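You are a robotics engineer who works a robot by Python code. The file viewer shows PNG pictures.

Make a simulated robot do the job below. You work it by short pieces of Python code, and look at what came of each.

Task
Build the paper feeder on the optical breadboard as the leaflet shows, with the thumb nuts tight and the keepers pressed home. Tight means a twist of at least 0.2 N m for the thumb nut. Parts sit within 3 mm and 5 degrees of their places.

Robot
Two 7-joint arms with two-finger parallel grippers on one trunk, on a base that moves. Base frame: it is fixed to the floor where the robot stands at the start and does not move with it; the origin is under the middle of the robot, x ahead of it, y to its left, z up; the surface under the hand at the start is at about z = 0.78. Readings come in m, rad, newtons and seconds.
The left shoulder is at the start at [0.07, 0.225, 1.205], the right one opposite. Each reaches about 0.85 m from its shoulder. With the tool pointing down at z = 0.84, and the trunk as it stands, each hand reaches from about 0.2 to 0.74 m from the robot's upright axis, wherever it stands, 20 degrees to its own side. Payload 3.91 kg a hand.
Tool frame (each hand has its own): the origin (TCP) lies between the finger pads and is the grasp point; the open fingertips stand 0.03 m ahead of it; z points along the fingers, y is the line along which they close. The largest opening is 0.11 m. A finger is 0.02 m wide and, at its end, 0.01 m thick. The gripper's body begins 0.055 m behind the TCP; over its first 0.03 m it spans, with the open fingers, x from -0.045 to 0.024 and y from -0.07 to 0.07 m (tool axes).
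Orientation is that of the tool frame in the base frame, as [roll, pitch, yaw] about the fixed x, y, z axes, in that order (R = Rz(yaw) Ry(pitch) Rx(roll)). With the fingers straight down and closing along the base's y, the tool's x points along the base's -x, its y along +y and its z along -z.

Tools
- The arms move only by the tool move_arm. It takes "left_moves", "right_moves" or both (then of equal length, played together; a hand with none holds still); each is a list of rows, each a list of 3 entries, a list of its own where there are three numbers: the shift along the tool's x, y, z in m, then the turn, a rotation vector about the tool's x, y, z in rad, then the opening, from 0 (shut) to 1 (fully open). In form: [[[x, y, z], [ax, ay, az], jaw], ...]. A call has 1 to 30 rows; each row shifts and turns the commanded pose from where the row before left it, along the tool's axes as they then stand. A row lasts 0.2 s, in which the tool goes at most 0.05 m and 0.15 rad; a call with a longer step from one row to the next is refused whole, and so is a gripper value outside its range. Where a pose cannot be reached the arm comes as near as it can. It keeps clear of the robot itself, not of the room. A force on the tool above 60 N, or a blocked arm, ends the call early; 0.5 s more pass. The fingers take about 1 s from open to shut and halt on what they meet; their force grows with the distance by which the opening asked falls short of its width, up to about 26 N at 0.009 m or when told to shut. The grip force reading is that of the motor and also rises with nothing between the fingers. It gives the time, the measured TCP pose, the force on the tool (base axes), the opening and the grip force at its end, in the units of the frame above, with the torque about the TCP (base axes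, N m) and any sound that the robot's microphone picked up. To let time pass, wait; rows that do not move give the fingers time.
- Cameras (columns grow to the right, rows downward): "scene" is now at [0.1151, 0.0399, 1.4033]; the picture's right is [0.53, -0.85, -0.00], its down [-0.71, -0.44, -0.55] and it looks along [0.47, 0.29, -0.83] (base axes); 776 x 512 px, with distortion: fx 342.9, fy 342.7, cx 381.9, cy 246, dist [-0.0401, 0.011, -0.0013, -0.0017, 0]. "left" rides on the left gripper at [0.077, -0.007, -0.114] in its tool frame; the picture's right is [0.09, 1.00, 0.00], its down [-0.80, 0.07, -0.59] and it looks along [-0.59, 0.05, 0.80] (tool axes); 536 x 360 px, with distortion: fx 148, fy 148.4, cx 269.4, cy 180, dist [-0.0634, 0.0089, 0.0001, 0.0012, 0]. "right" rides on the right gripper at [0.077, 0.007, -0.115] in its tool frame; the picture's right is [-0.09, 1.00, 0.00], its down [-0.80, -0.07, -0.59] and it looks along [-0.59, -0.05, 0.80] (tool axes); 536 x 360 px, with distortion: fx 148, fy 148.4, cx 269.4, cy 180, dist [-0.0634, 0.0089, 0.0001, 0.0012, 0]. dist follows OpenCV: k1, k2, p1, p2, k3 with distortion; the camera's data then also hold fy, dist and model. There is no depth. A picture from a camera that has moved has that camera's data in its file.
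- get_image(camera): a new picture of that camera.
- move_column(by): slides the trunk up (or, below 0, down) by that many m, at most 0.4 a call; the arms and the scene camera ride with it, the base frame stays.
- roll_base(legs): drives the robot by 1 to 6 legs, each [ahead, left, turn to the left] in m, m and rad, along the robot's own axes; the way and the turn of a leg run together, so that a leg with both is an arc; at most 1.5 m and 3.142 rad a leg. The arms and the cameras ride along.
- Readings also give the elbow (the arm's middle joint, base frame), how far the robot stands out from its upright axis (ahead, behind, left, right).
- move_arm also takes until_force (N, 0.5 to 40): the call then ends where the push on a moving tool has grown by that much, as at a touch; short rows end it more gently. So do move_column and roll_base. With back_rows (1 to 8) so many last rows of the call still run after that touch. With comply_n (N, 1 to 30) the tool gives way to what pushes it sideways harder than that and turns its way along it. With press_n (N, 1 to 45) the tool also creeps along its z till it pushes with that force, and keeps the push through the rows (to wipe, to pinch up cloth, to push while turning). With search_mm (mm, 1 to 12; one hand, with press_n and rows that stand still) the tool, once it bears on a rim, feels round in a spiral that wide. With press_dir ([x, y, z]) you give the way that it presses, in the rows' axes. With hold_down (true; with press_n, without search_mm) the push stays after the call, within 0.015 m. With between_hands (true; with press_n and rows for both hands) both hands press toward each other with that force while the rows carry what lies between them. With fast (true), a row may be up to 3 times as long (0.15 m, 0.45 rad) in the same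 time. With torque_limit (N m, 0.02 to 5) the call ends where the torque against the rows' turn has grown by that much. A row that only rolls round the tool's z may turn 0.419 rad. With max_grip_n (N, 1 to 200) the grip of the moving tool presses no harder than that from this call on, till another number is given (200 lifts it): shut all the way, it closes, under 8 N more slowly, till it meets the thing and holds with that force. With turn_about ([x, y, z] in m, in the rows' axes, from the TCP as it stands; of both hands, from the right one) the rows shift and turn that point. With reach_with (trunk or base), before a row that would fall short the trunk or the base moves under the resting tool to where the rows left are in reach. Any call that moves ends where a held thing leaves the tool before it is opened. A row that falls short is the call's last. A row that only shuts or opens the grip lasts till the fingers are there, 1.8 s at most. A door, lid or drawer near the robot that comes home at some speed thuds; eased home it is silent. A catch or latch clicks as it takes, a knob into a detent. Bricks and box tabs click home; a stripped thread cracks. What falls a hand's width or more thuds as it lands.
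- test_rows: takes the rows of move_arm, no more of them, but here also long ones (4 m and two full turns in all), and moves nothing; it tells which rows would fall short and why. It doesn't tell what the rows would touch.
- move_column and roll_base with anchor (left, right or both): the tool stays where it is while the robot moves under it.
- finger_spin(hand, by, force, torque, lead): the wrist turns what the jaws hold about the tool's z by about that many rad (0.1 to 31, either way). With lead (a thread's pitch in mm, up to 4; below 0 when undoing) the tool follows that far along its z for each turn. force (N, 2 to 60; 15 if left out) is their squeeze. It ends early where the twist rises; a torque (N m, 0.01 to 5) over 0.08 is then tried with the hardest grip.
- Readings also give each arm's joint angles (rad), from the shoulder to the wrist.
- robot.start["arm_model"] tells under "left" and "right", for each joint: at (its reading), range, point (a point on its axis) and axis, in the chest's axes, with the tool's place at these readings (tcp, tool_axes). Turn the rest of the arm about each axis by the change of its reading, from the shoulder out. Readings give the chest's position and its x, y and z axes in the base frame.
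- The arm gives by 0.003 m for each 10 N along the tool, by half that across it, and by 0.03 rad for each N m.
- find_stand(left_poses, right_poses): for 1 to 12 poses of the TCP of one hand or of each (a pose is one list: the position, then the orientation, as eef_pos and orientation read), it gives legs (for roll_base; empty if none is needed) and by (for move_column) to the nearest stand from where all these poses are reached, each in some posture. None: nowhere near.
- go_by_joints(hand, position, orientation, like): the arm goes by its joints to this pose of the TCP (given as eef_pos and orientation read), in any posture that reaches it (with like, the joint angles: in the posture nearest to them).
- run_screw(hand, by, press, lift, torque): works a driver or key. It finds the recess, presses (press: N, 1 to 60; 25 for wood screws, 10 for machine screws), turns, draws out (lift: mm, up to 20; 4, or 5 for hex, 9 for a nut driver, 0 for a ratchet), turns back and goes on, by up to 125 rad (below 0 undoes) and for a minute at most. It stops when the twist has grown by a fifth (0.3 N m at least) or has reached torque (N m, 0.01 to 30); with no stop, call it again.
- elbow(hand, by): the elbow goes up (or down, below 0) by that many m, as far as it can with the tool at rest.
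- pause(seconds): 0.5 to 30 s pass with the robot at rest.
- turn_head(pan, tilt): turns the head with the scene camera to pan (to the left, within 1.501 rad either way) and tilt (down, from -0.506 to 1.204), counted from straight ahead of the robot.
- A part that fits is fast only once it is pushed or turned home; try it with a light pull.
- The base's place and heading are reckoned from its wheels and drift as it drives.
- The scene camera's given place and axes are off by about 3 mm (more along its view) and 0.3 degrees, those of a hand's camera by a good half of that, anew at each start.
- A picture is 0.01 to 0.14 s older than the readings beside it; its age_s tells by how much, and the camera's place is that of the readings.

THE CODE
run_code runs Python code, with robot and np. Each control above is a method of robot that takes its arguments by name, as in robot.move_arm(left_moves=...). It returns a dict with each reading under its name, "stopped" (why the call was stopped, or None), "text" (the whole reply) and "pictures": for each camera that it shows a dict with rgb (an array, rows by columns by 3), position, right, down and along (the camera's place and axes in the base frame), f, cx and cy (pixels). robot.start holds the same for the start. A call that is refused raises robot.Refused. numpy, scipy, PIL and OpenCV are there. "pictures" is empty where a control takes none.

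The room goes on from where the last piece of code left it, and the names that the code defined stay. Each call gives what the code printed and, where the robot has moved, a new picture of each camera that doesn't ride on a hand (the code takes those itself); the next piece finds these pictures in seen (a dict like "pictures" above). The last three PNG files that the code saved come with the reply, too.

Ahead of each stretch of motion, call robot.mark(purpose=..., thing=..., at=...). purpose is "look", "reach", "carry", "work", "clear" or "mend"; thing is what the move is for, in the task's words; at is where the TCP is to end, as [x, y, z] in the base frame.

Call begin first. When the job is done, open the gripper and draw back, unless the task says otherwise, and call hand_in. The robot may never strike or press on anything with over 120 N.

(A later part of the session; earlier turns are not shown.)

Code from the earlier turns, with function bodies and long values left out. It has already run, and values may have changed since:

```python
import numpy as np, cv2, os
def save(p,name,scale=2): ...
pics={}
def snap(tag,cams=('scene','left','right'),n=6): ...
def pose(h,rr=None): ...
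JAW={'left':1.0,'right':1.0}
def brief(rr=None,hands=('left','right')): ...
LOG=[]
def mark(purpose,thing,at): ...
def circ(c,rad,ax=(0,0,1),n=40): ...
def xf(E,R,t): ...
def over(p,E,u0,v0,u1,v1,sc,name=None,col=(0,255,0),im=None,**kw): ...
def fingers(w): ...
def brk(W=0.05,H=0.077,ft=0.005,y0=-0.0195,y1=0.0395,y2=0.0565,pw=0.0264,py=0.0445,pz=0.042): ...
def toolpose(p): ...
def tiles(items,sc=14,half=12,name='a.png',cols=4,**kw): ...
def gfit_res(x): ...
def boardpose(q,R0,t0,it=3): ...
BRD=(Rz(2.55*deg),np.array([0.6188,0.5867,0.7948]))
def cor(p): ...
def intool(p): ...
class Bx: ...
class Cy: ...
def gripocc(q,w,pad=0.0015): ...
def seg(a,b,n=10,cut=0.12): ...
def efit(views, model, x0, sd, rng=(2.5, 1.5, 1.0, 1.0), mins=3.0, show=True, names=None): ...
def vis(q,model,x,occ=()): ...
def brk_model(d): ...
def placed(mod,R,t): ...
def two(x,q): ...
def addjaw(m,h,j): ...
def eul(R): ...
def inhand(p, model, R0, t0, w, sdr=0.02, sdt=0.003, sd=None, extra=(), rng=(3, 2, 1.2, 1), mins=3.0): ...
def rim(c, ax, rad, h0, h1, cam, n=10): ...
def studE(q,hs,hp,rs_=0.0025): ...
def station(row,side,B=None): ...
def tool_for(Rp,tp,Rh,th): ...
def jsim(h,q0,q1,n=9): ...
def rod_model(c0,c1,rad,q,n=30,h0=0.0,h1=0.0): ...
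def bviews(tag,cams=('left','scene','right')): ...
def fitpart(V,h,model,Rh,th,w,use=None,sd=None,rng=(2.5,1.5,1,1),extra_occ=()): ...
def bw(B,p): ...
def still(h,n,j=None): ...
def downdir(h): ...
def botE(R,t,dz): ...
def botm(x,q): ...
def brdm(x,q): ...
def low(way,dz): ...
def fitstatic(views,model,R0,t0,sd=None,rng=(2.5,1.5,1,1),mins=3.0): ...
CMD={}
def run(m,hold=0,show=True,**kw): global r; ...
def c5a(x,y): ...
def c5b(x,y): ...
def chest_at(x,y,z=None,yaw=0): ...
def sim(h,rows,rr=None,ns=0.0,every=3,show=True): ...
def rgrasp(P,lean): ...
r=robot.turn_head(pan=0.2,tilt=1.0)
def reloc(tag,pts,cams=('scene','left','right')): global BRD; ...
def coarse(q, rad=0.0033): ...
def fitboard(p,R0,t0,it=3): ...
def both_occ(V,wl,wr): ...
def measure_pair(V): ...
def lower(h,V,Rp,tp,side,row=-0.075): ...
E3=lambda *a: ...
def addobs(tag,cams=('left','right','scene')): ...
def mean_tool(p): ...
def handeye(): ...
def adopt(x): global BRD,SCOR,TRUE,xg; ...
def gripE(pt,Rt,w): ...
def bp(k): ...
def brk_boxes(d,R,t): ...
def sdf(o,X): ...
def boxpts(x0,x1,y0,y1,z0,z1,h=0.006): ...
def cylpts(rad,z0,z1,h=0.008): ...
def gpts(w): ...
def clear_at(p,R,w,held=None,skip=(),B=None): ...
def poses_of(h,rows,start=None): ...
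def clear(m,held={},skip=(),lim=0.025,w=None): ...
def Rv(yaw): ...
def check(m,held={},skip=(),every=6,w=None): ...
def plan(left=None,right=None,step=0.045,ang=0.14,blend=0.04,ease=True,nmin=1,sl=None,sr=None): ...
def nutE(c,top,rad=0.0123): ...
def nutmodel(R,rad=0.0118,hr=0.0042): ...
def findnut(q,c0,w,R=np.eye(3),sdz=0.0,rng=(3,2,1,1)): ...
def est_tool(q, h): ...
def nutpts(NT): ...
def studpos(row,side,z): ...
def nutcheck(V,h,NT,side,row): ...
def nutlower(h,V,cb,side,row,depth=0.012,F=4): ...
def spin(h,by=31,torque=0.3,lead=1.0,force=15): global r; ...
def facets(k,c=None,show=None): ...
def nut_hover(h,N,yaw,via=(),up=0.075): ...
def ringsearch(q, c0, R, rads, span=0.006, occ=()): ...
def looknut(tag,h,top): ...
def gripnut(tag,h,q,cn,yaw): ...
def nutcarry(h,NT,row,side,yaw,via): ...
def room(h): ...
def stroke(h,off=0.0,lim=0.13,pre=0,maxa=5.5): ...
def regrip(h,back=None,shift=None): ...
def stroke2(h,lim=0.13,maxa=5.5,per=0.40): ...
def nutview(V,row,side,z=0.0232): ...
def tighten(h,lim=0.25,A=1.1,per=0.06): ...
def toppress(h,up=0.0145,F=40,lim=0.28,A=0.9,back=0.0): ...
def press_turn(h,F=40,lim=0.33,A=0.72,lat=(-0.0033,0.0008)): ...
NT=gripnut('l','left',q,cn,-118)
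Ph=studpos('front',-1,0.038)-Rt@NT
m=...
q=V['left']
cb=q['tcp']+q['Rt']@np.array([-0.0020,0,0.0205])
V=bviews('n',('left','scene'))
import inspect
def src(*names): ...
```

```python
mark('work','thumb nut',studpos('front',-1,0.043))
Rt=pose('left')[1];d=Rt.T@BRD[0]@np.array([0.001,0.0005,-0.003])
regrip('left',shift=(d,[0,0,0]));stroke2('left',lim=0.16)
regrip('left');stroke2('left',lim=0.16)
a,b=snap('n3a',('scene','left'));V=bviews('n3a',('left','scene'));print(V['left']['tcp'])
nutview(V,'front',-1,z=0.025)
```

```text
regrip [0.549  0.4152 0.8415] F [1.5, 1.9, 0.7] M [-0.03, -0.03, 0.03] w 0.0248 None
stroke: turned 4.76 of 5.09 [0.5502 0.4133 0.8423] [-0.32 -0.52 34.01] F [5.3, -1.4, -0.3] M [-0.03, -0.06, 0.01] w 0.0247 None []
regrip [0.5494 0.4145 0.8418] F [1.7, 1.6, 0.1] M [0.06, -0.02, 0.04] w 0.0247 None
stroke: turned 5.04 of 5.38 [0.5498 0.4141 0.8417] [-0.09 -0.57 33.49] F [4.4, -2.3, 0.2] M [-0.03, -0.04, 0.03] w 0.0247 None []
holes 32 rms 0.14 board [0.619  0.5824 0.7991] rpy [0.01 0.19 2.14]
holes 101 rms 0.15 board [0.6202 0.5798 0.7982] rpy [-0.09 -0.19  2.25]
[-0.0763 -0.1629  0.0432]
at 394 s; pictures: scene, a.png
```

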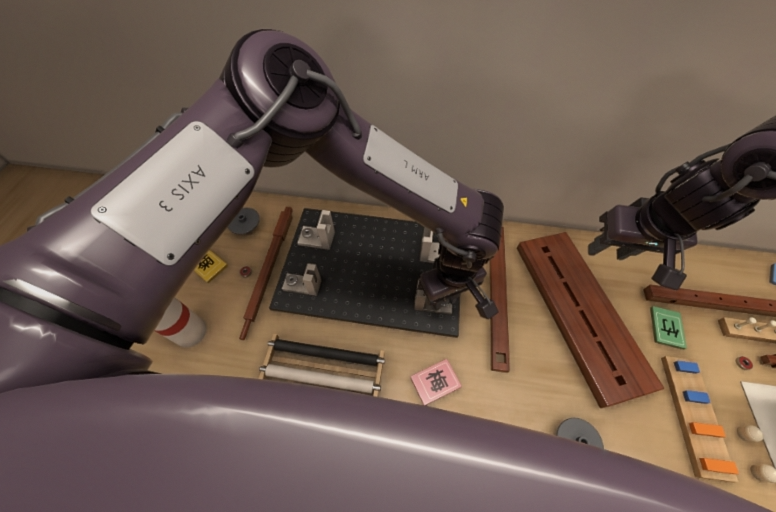

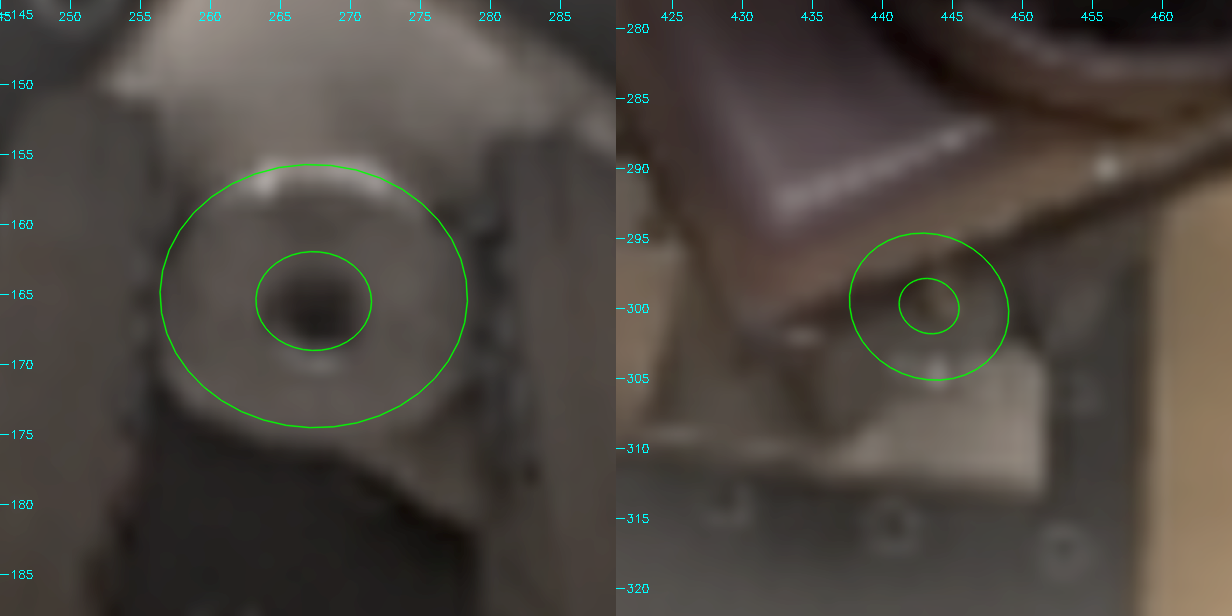

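```python
for i in range(4):
    regrip('left');stroke2('left',lim=0.16)
    if r['stopped']: break
a,b=snap('n3b',('scene','left'));V=bviews('n3b',('left','scene'));print(V['left']['tcp'],room('left'))
nutview(V,'front',-1)
```

```text
regrip [0.5491 0.4153 0.8421] F [-1.1, 1.6, -0.8] M [0.05, -0.04, 0.04] w 0.025 None
stroke: turned 4.96 of 5.33 [0.5501 0.4137 0.841 ] [-0.38 -0.52 35.04] F [4.7, -1.4, -0.5] M [-0.07, -0.03, 0.01] w 0.0244 None []
regrip [0.548  0.415  0.8418] F [0.3, 2.6, 0.8] M [0.04, -0.02, -0.01] w 0.025 None
stroke: turned 5.08 of 5.40 [0.5518 0.4141 0.8425] [-0.21 -0.46 32.29] F [4.4, 1.5, 0.2] M [-0.08, -0.13, 0.03] w 0.0245 None []
regrip [0.5491 0.4142 0.8419] F [0.0, 1.9, 1.5] M [0.0, -0.01, 0.01] w 0.0245 None
stroke: turned 4.41 of 5.38 [0.5517 0.4142 0.8415] [-0.61 -0.52 71.83] F [0.8, -0.2, 0.4] M [0.02, -0.04, -0.09] w 0.0245 stopped in row 13 (left hand): the torque grew by the amount asked; the commanded pose is now the measured one []
holes 19 rms 0.15 board [0.6179 0.5802 0.7983] rpy [-0.4   0.27  2.31]
holes 100 rms 0.15 board [0.6202 0.5798 0.7982] rpy [ 0.01 -0.25  2.27]
[-0.0753 -0.1625  0.0429] (0.9670000000000001, 4.7330000000000005)
at 419 s; pictures: scene, a.png
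```

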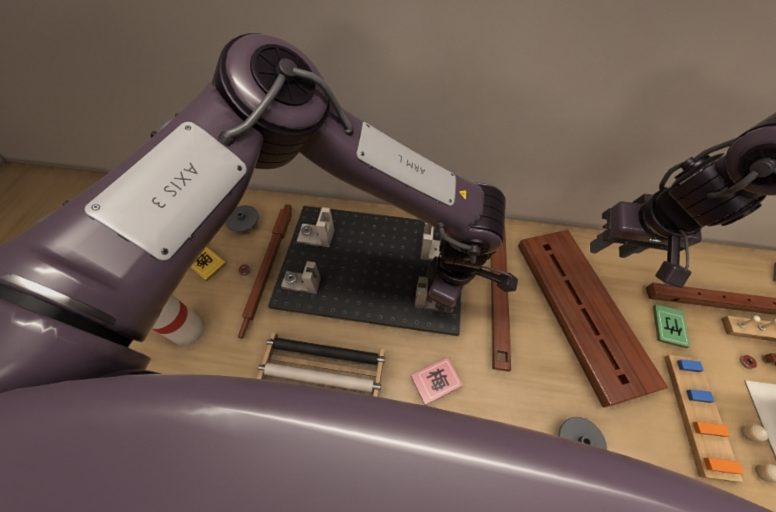

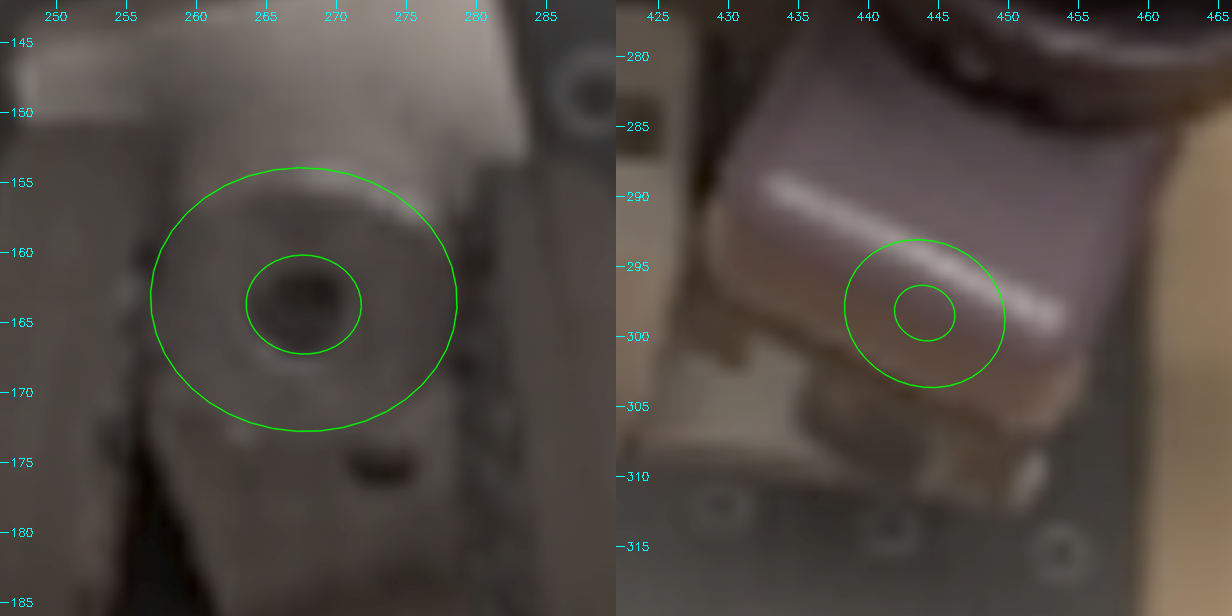

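```python
idx=[i for i,l in enumerate(LOG) if l['kw'].get('press_n',0)>=30]
print(idx,len(LOG))
for i in range(idx[-1]-5,idx[-1]+2):
    l=LOG[i];print(i,l['kw'],l['clock'],{k:(len(v),np.round(np.sum([a[0] for a in v],0),4),np.round(np.sum([a[1] for a in v],0),2),v[-1][2]) for k,v in l['rows'].items()},l['left_eef_pos'],l['left_wrist_force'],l['left_moment'],np.round(l['left_joint angles'],2),l['stopped'])
print(r['left_joint angles'])
```

```text
Traceback (most recent call last):
  File "code105", line 1, in <module>
    idx=[i for i,l in enumerate(LOG) if l['kw'].get('press_n',0)>=30]
                                        ~^^^^^^
KeyError: 'kw'
at 419 s; pictures: none, as the robot has not moved
```

```python
idx=[i for i,l in enumerate(LOG) if l.get('kw',{}).get('press_n',0)>=30]
print(idx,len(LOG))
for i in range(idx[-1]-5,idx[-1]+2):
    l=LOG[i];print(i,l['kw'],l['clock'],{k:(len(v),np.round(np.sum([a[0] for a in v],0),4),np.round(np.sum([a[1] for a in v],0),2),v[-1][2]) for k,v in l['rows'].items()},l['left_eef_pos'],l['left_wrist_force'],l['left_moment'],np.round(l['left_joint angles'],2),l['stopped'])
print(r['left_joint angles'])
```

```text
[62, 63, 66, 67, 70, 71] 87
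66 {'press_n': 40, 'hold_down': True} 351.6 {'left_moves': (6, array([-0.0032,  0.0011,  0.    ]), array([0, 0, 0]), 0.115)} [0.6624, 0.7445, 0.8529] [-2.0, 1.7, 40.4] [0.02, 0.18, -0.06] [ 1.58  0.68 -2.13  1.33 -1.02  0.13 -1.43] None
67 {'press_n': 40, 'torque_limit': 0.33} 354.1 {'left_moves': (12, array([0, 0, 0]), array([0.  , 0.  , 0.72]), 0.115)} [0.6655, 0.7453, 0.8526] [0.8, 0.5, 3.7] [-0.01, 0.02, -0.01] [ 1.61  0.66 -2.18  1.35 -1.    0.16 -1.66] stopped in row 6 (left hand): the torque grew by the amount asked; the commanded pose is now the measured one
68 {} 356.2 {'left_moves': (8, array([-0.1005,  0.0757, -0.0055]), array([ 0.  , -0.  , -0.55]), 0.115)} [0.5376, 0.7389, 0.8569] [0.1, -0.2, -0.9] [-0.01, -0.02, -0.01] [ 1.58  0.98 -2.11  1.86 -1.06 -0.14 -0.98] None
69 {'until_force': 4} 357.6 {'left_moves': (6, array([0.   , 0.   , 0.009]), array([0, 0, 0]), 0.115)} [0.5377, 0.7386, 0.8538] [-0.2, 0.9, 1.2] [0.02, -0.01, 0.04] [ 1.57  0.98 -2.11  1.86 -1.04 -0.15 -0.98] stopped in row 5 (left hand): the force on the tool changed by as much as was asked; the commanded pose now lies on the row's line, as far along as the tool got
70 {'press_n': 40, 'hold_down': True} 359.0 {'left_moves': (6, array([-0.0029,  0.0008,  0.    ]), array([0, 0, 0]), 0.115)} [0.5374, 0.7386, 0.8537] [-0.5, 5.8, 39.6] [-0.1, 0.16, -0.04] [ 1.56  0.97 -2.1   1.85 -1.04 -0.15 -0.99] None
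71 {'press_n': 40, 'torque_limit': 0.33} 360.3 {'left_moves': (12, array([0, 0, 0]), array([0.  , 0.  , 0.72]), 0.115)} [0.5389, 0.7381, 0.8539] [-0.1, -0.7, 4.0] [-0.06, 0.03, -0.01] [ 1.57  0.97 -2.11  1.86 -1.04 -0.15 -1.09] stopped in row 3 (left hand): the torque grew by the amount asked; the commanded pose is now the measured one
72 {} 364.0 {'left_moves': (15, array([-0.025 , -0.3237,  0.0147]), array([-0.  , -0.  , -1.46]), 0.33)} [0.444, 1.0097, 0.8356] [-0.7, 0.1, 0.5] [0.02, 0.0, 0.0] [ 1.46  1.61 -2.05  1.62 -0.97 -0.02 -0.48] None
[1.616, -0.119, -2.232, 1.412, -0.918, 0.127, -1.883]
at 419 s; pictures: none, as the robot has not moved
```

```python
mark('work','thumb nut',studpos('front',-1,0.0545))
run({'left_moves':[[[0,0,0],[0,0,0],0.30],[[0,0,-0.0085],[0,0,-0.14],0.30],[[0,0,-0.007],[0,0,-0.14],0.30],[[0,0,0],[0,0,0],0.115]]})
a,b=snap('n3c',('scene','left'));V=bviews('n3c',('left','scene'));print(V['left']['tcp'],room('left'))
nutview(V,'front',-1)
```

```text
meas-cmd left [-1.7 -0.1  1.1] [0.13 0.11 0.4 ]
t 420.8 stopped None
  left [0.5498 0.414  0.8581] rpy* [-0.61 -0.46 88.27] F [0.2, 0.3, -1.1] M [0.02, -0.02, -0.02] w 0.0125 gf 0.1 q [ 1.61 -0.08 -2.15  1.44 -1.    0.09 -1.62]
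  > left joints allow a turn about the tool's z of: [1.745, -4.887]
holes 25 rms 0.21 board [0.618  0.5801 0.7984] rpy [0.08 0.18 2.19]
holes 103 rms 0.14 board [0.6201 0.5798 0.7982] rpy [-0.02 -0.26  2.27]
[-0.0758 -0.1619  0.0598] (1.225, 4.475)
at 421 s; pictures: scene, a.png
```

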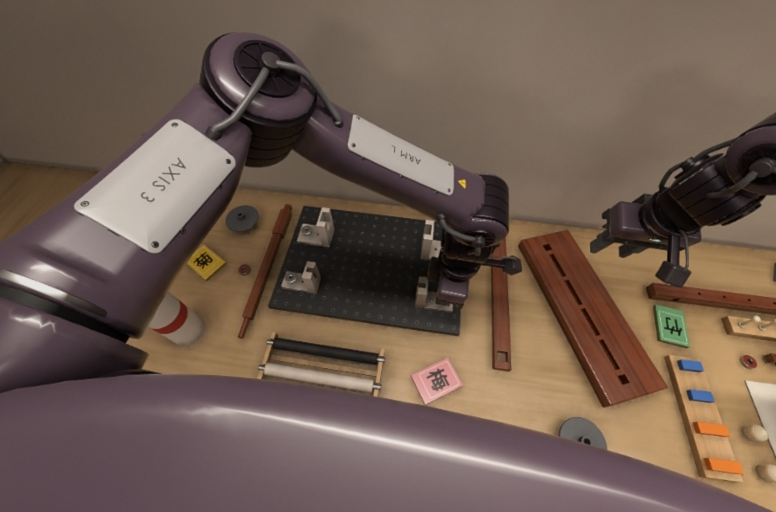

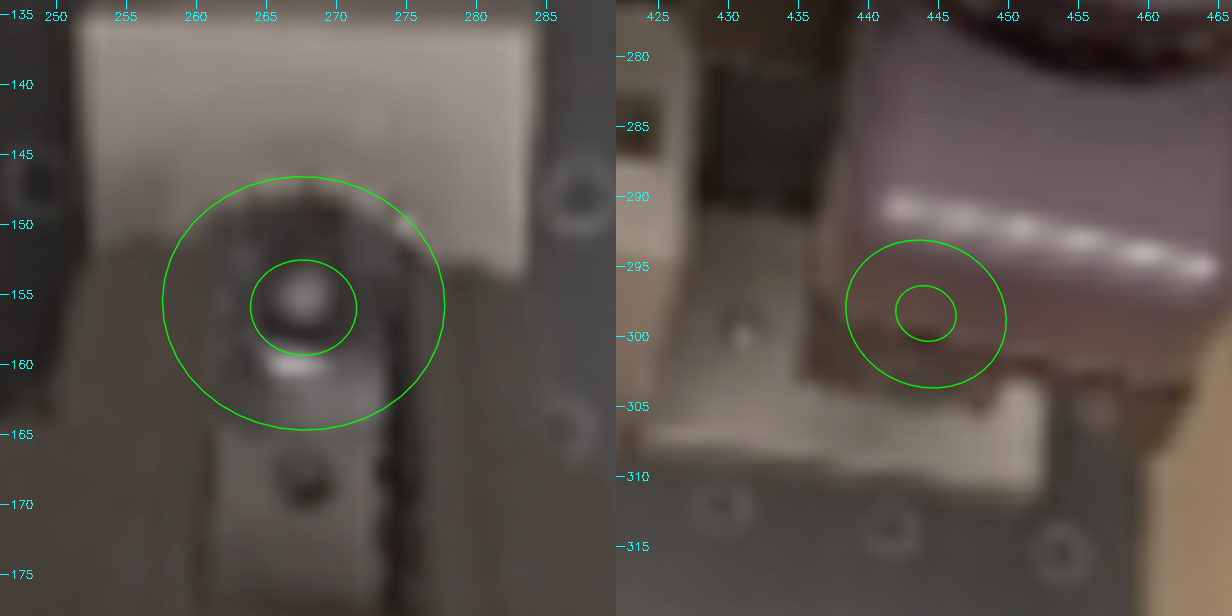

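```python
run({'left_moves':[[[0,0,0.0015],[0,0,0],0.115]]*6},until_force=4,show=False);print('touch',pose('left')[0],r['left_wrist_force'],r['stopped'])
if r['stopped']:
    press_turn('left',F=40,lim=0.33,lat=(-0.002,0.0018))
    print(r['text'].split('head pan')[1])
a,b=snap('n3d',('scene','left'));V=bviews('n3d',('left','scene'));print(V['left']['tcp'],room('left'))
nutview(V,'front',-1)
```

```text
touch [0.551  0.4155 0.8535] [1.0, 0.5, 0.6] stopped in row 6 (left hand): the force on the tool changed by as much as was asked; the commanded pose now lies on the row's line, as far along as the tool got
pressed [0.5509 0.4156 0.8533] [0.1, 1.7, 39.4] [0.03, 0.38, 0.04] 0.0124 None
turned 0.60 [0.5503 0.4131 0.8529] [-1.6, -3.4, 40.3] [0.13, 0.36, 0.25] 0.012 None
, tilt: [0.202, 0.998]
holes 15 rms 0.28 board [0.6181 0.5804 0.799 ] rpy [0.23 0.12 2.14]
holes 105 rms 0.15 board [0.6202 0.5799 0.7982] rpy [-0.1  -0.18  2.25]
[-0.0757 -0.164   0.0542] (0.609, 5.091)
at 428 s; pictures: scene, a.png
```

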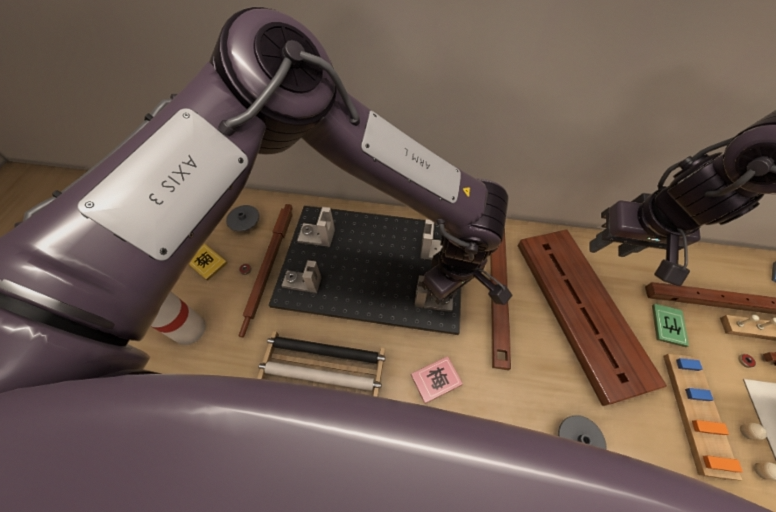

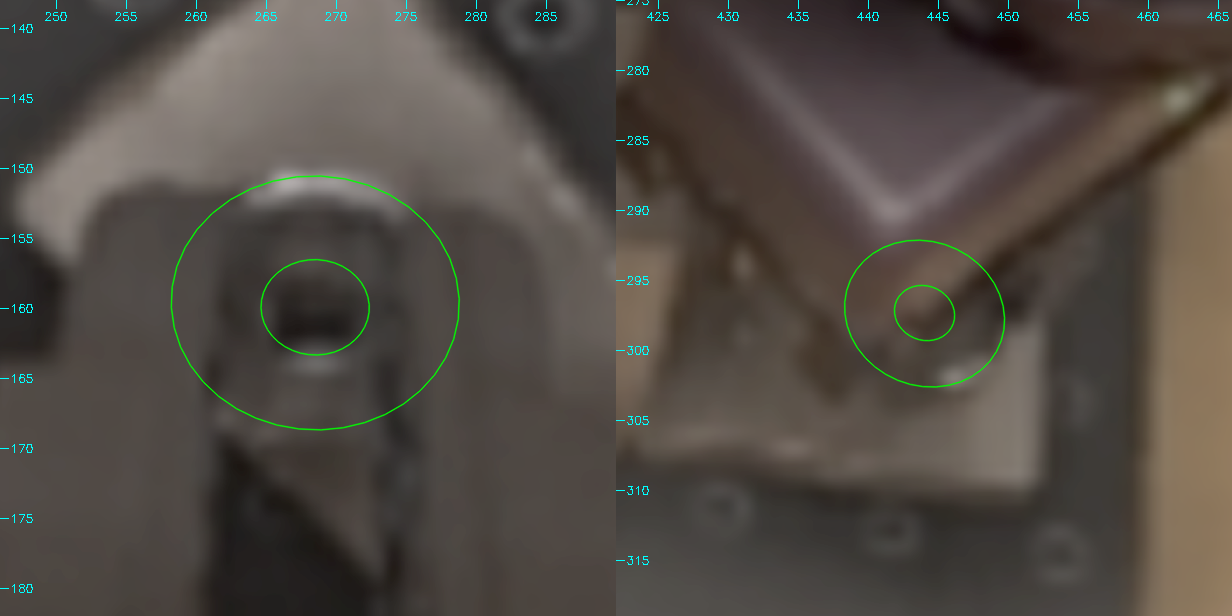

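```python
r=robot.pause(seconds=0.5);brief(hands=('left',));print(r['text'])
```

```text
t 428.3 stopped None
  left [0.5504 0.413  0.8529] rpy* [-0.32 -0.46 47.59] F [-1.4, -3.8, 39.3] M [0.11, 0.38, 0.21] w 0.0121 gf 0.0 q [ 1.69 -0.16 -2.3   1.44 -0.84  0.2  -2.24]
clock: 428.3
left_eef_pos: [0.5504, 0.413, 0.8529]
left_orientation: [-3.136, 0.008, -2.311]
left_wrist_force: [-1.4, -3.8, 39.3]
left_mean force: [-0.84, -3.4, 39.97]
left_moment: [0.11, 0.38, 0.21]
left_grip_width: 0.0121
left_gripper_force: 0.0
left_joint angles: [1.693, -0.155, -2.3, 1.438, -0.836, 0.199, -2.243]
left_elbow: [0.488, 0.629, 1.2996]
right_eef_pos: [0.6192, 0.1573, 0.9959]
right_orientation: [3.14, 0.245, -3.136]
right_wrist_force: [-0.1, -0.3, 0.4]
right_mean force: [0.02, -0.12, 0.16]
right_moment: [-0.02, -0.01, 0.01]
right_grip_width: 0.0387
right_gripper_force: 0.0
right_joint angles: [1.775, 1.119, -1.897, 1.864, -1.223, -0.119, 2.285]
right_elbow: [0.3327, -0.0147, 1.3017]
trunk travel left (down, up): [-0.771, 0.169]
robot x, y, heading: [0.1222, 0.4698, -0.008]
stands out: [0.529, 0.265, 0.285, 0.563]
chest position: [0.1236, 0.4704, 1.2762]
chest axes: [[0.9999, -0.0101, -0.0006], [0.0101, 0.9999, 0.0022], [0.0005, -0.0022, 1.0]]
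head pan, tilt: [0.202, 0.998]
at 428 s; pictures: scene
```

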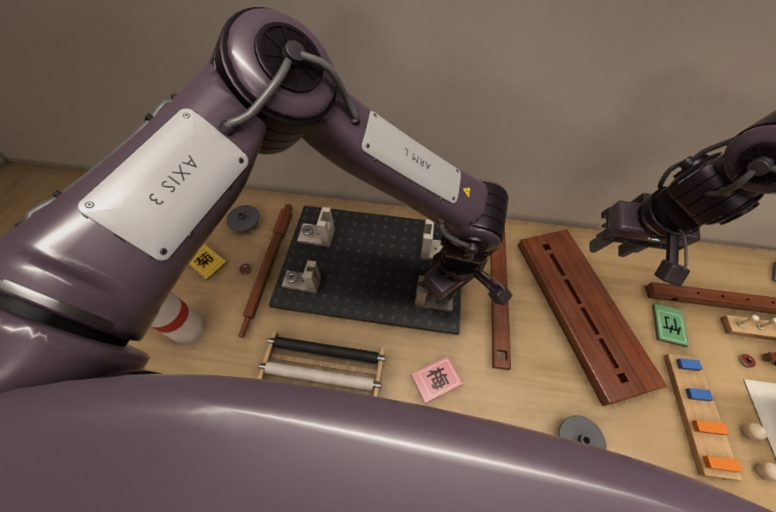

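```python
Rt=pose('left')[1];w=Rt.T@(0.014*np.array([0.15,0.98,0]))/2;d=Rt.T@np.array([-0.0002,0.0008,0])/2
run({'left_moves':[[[float(d[0]),float(d[1]),0],[float(w[0]),float(w[1]),0],0.115]]*2+[[[0,0,0],[0,0,0],0.115]]*3},press_n=42,hold_down=True,turn_about=[0,0,0.03],show=False);brief(hands=('left',))
```

```text
t 429.5 stopped None
  left [0.5506 0.413  0.8528] rpy* [-0.15  0.   47.36] F [-1.6, -4.0, 42.0] M [0.1, 0.27, 0.2] w 0.012 gf 0.0 q [ 1.69 -0.16 -2.3   1.43 -0.84  0.21 -2.25]
  > left joints allow a turn about the tool's z of: [0.873, -5.76]
at 430 s; pictures: scene
```

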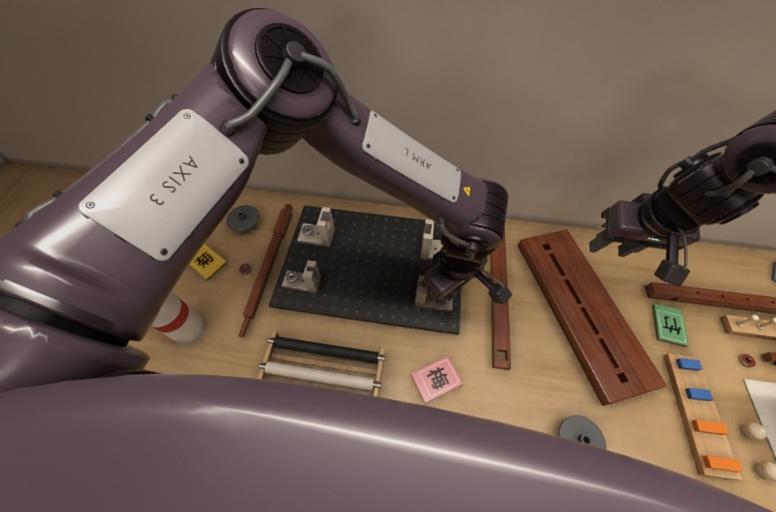

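```python
Rt=pose('left')[1];w=Rt.T@(0.016*np.array([0.6,0.8,0]))/2;d=Rt.T@np.array([0,0.0004,0])/2
run({'left_moves':[[[float(d[0]),float(d[1]),0],[float(w[0]),float(w[1]),0],0.115]]*2+[[[0,0,0],[0,0,0],0.115]]*2},press_n=44,hold_down=True,turn_about=[0,0,0.03],show=False);brief(hands=('left',))
run({'left_moves':[[[0,0,0],[0,0,0.04],0.115]]*10},press_n=44,torque_limit=0.12,show=False);brief(hands=('left',))
```

```text
t 430.5 stopped None
  left [0.5507 0.413  0.8528] rpy* [ 0.15  0.11 47.3 ] F [-3.8, -2.0, 44.5] M [-0.13, -0.07, 0.16] w 0.0121 gf 0.1 q [ 1.69 -0.16 -2.3   1.42 -0.84  0.22 -2.26]
  > left joints allow a turn about the tool's z of: [0.873, -5.76]
t 431.8 stopped stopped in row 2 (left hand): the torque grew by the amount asked; the commanded pose is now the measured one
  left [0.5559 0.4137 0.8521] rpy* [ 0.21  0.17 44.09] F [0.5, 0.0, 0.4] M [-0.02, 0.05, 0.03] w 0.0126 gf 0.9 q [ 1.71 -0.16 -2.31  1.44 -0.83  0.22 -2.3 ]
  > left joints allow a turn about the tool's z of: [0.873, -5.76]
  > stopped in row 2 (left hand): the torque grew by the amount asked; the commanded pose is now the measured one
at 432 s; pictures: scene
```

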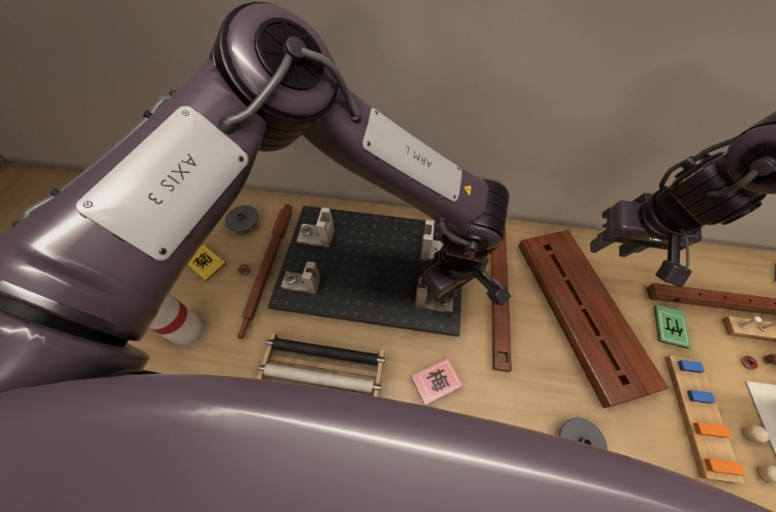

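```python
print([(k,np.round(p['position'],2).tolist()) for k,p in pics.items()])
import glob;print(glob.glob('*.png'))
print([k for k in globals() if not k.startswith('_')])
```

```text
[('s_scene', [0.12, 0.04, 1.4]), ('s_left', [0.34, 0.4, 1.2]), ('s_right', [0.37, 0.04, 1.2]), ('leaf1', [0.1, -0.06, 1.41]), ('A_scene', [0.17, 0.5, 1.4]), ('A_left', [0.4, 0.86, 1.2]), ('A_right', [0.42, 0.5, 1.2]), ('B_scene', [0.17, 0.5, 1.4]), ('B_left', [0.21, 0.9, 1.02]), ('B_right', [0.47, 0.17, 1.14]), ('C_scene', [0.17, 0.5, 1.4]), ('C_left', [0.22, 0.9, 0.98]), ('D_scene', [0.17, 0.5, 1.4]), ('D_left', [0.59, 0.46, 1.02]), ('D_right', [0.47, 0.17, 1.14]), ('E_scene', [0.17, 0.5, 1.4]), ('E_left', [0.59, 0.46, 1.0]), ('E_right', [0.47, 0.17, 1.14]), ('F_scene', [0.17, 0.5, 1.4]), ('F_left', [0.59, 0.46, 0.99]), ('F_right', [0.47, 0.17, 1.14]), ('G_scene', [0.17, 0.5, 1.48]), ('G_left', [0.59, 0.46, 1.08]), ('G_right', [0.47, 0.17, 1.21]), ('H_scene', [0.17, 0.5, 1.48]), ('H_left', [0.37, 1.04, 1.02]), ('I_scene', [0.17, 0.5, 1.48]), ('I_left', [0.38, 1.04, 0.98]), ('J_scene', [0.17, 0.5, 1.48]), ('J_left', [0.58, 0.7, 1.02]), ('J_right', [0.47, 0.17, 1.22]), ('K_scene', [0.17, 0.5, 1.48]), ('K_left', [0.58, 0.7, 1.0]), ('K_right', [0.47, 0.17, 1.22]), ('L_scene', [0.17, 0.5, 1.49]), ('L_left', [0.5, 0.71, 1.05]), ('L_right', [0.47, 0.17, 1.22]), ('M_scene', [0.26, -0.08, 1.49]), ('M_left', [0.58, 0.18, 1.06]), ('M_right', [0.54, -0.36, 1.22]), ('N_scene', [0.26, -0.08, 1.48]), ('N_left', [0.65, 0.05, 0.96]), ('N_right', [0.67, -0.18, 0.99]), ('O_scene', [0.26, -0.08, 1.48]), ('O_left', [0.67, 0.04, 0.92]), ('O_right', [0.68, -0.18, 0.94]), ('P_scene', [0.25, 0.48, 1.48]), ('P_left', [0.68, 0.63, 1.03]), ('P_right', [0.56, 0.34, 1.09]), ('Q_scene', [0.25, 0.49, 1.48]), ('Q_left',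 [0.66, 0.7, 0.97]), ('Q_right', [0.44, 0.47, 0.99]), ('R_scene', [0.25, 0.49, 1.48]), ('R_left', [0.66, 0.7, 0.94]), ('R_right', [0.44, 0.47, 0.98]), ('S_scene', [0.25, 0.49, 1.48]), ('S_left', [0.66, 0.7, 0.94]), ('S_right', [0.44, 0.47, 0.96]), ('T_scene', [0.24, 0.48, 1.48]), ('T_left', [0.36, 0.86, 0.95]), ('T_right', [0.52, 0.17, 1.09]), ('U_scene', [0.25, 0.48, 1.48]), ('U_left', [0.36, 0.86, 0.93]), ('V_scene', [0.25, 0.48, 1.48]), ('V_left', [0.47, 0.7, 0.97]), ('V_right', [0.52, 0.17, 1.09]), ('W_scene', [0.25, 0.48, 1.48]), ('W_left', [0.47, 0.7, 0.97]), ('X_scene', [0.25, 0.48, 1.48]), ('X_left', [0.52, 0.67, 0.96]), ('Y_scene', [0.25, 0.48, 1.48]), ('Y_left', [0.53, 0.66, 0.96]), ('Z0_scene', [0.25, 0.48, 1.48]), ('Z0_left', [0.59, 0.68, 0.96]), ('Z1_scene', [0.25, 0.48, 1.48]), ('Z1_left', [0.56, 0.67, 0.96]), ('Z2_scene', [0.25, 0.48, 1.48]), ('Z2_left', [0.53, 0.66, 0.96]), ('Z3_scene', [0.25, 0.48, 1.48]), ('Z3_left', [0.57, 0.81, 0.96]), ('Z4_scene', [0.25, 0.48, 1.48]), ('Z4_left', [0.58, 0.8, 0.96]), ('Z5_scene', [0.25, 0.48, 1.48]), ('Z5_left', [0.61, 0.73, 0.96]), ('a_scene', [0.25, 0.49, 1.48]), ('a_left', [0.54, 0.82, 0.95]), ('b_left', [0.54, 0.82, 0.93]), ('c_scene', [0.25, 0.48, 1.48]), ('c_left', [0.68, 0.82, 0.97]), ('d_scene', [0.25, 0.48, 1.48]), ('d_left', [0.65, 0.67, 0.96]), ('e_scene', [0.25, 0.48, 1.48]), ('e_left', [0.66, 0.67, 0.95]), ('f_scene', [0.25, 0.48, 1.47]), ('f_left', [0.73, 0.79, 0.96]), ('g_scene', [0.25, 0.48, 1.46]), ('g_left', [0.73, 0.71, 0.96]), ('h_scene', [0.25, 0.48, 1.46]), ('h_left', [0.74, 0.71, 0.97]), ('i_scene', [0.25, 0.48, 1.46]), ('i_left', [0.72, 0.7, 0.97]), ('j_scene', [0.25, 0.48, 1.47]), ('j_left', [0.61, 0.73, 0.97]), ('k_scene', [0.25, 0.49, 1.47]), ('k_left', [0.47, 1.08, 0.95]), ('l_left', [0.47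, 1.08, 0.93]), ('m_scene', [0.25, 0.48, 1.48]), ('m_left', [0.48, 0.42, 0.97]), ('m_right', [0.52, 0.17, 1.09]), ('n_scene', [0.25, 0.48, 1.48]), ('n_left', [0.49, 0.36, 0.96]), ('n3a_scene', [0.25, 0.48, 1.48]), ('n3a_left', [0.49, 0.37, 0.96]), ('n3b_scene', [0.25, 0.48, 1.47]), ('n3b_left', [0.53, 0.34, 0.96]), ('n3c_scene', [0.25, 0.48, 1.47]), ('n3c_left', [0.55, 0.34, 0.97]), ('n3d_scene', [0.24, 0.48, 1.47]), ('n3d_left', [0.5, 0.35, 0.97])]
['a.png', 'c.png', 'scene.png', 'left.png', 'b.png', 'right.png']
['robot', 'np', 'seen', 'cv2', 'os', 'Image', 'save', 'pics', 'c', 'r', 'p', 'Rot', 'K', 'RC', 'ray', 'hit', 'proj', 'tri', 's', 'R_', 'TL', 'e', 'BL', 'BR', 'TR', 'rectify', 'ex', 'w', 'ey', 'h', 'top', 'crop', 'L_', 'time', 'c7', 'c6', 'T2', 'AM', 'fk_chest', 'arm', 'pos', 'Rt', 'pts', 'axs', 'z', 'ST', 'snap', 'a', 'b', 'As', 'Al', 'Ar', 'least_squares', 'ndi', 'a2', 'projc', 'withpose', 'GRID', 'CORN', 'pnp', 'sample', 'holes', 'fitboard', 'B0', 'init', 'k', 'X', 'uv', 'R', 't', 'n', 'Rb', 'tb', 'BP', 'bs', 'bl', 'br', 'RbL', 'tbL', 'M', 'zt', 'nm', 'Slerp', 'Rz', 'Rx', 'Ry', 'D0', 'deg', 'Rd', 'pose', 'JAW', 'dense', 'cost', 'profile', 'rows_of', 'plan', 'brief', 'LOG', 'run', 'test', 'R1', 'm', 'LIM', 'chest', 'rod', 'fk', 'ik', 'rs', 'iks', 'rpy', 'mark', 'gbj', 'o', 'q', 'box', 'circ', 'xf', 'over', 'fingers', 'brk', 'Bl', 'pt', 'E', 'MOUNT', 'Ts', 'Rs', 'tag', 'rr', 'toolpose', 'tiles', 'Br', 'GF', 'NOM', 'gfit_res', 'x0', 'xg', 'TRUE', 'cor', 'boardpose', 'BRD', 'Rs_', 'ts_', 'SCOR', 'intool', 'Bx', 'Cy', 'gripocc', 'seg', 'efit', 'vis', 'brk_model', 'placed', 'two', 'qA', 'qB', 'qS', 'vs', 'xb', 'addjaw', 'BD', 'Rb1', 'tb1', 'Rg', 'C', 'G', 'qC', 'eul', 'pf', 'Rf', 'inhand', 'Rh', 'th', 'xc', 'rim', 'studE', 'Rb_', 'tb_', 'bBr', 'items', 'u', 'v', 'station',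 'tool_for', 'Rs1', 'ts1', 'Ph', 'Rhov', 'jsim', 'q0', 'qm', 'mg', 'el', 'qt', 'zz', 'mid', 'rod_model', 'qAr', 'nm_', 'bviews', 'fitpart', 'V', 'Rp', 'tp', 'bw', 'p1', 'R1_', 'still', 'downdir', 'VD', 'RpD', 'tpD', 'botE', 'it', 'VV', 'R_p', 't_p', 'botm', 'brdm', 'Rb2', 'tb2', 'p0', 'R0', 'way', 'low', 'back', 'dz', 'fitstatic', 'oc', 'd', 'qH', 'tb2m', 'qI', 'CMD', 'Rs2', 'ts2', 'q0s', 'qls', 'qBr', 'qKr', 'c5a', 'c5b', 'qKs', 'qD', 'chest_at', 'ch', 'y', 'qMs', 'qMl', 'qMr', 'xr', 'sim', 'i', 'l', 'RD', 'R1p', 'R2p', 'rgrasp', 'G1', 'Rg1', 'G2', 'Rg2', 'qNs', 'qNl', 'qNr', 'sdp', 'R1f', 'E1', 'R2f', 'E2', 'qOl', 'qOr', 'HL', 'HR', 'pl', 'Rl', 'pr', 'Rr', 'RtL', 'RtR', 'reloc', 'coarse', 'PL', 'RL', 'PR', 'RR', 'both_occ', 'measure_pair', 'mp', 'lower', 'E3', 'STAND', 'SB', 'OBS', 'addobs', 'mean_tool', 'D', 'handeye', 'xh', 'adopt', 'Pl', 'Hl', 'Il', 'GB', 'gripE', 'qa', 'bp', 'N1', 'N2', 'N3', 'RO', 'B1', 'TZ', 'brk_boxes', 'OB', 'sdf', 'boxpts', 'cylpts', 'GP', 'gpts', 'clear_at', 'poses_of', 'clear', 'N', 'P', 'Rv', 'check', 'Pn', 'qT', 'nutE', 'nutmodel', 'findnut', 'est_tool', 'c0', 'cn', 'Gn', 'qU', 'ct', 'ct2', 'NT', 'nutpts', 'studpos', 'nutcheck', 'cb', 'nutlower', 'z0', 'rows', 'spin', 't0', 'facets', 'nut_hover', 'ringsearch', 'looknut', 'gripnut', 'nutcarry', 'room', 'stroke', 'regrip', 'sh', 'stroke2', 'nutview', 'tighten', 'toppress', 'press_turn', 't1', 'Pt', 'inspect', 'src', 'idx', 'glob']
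at 432 s; pictures: none, as the robot has not moved
```

```python
save(pics['leaf1'],'a.png',2);save(pics['M_scene'],'b.png',2);save(pics['A_scene'],'c.png',2)
```

```text
at 432 s; pictures: a.png, b.png, c.png
```

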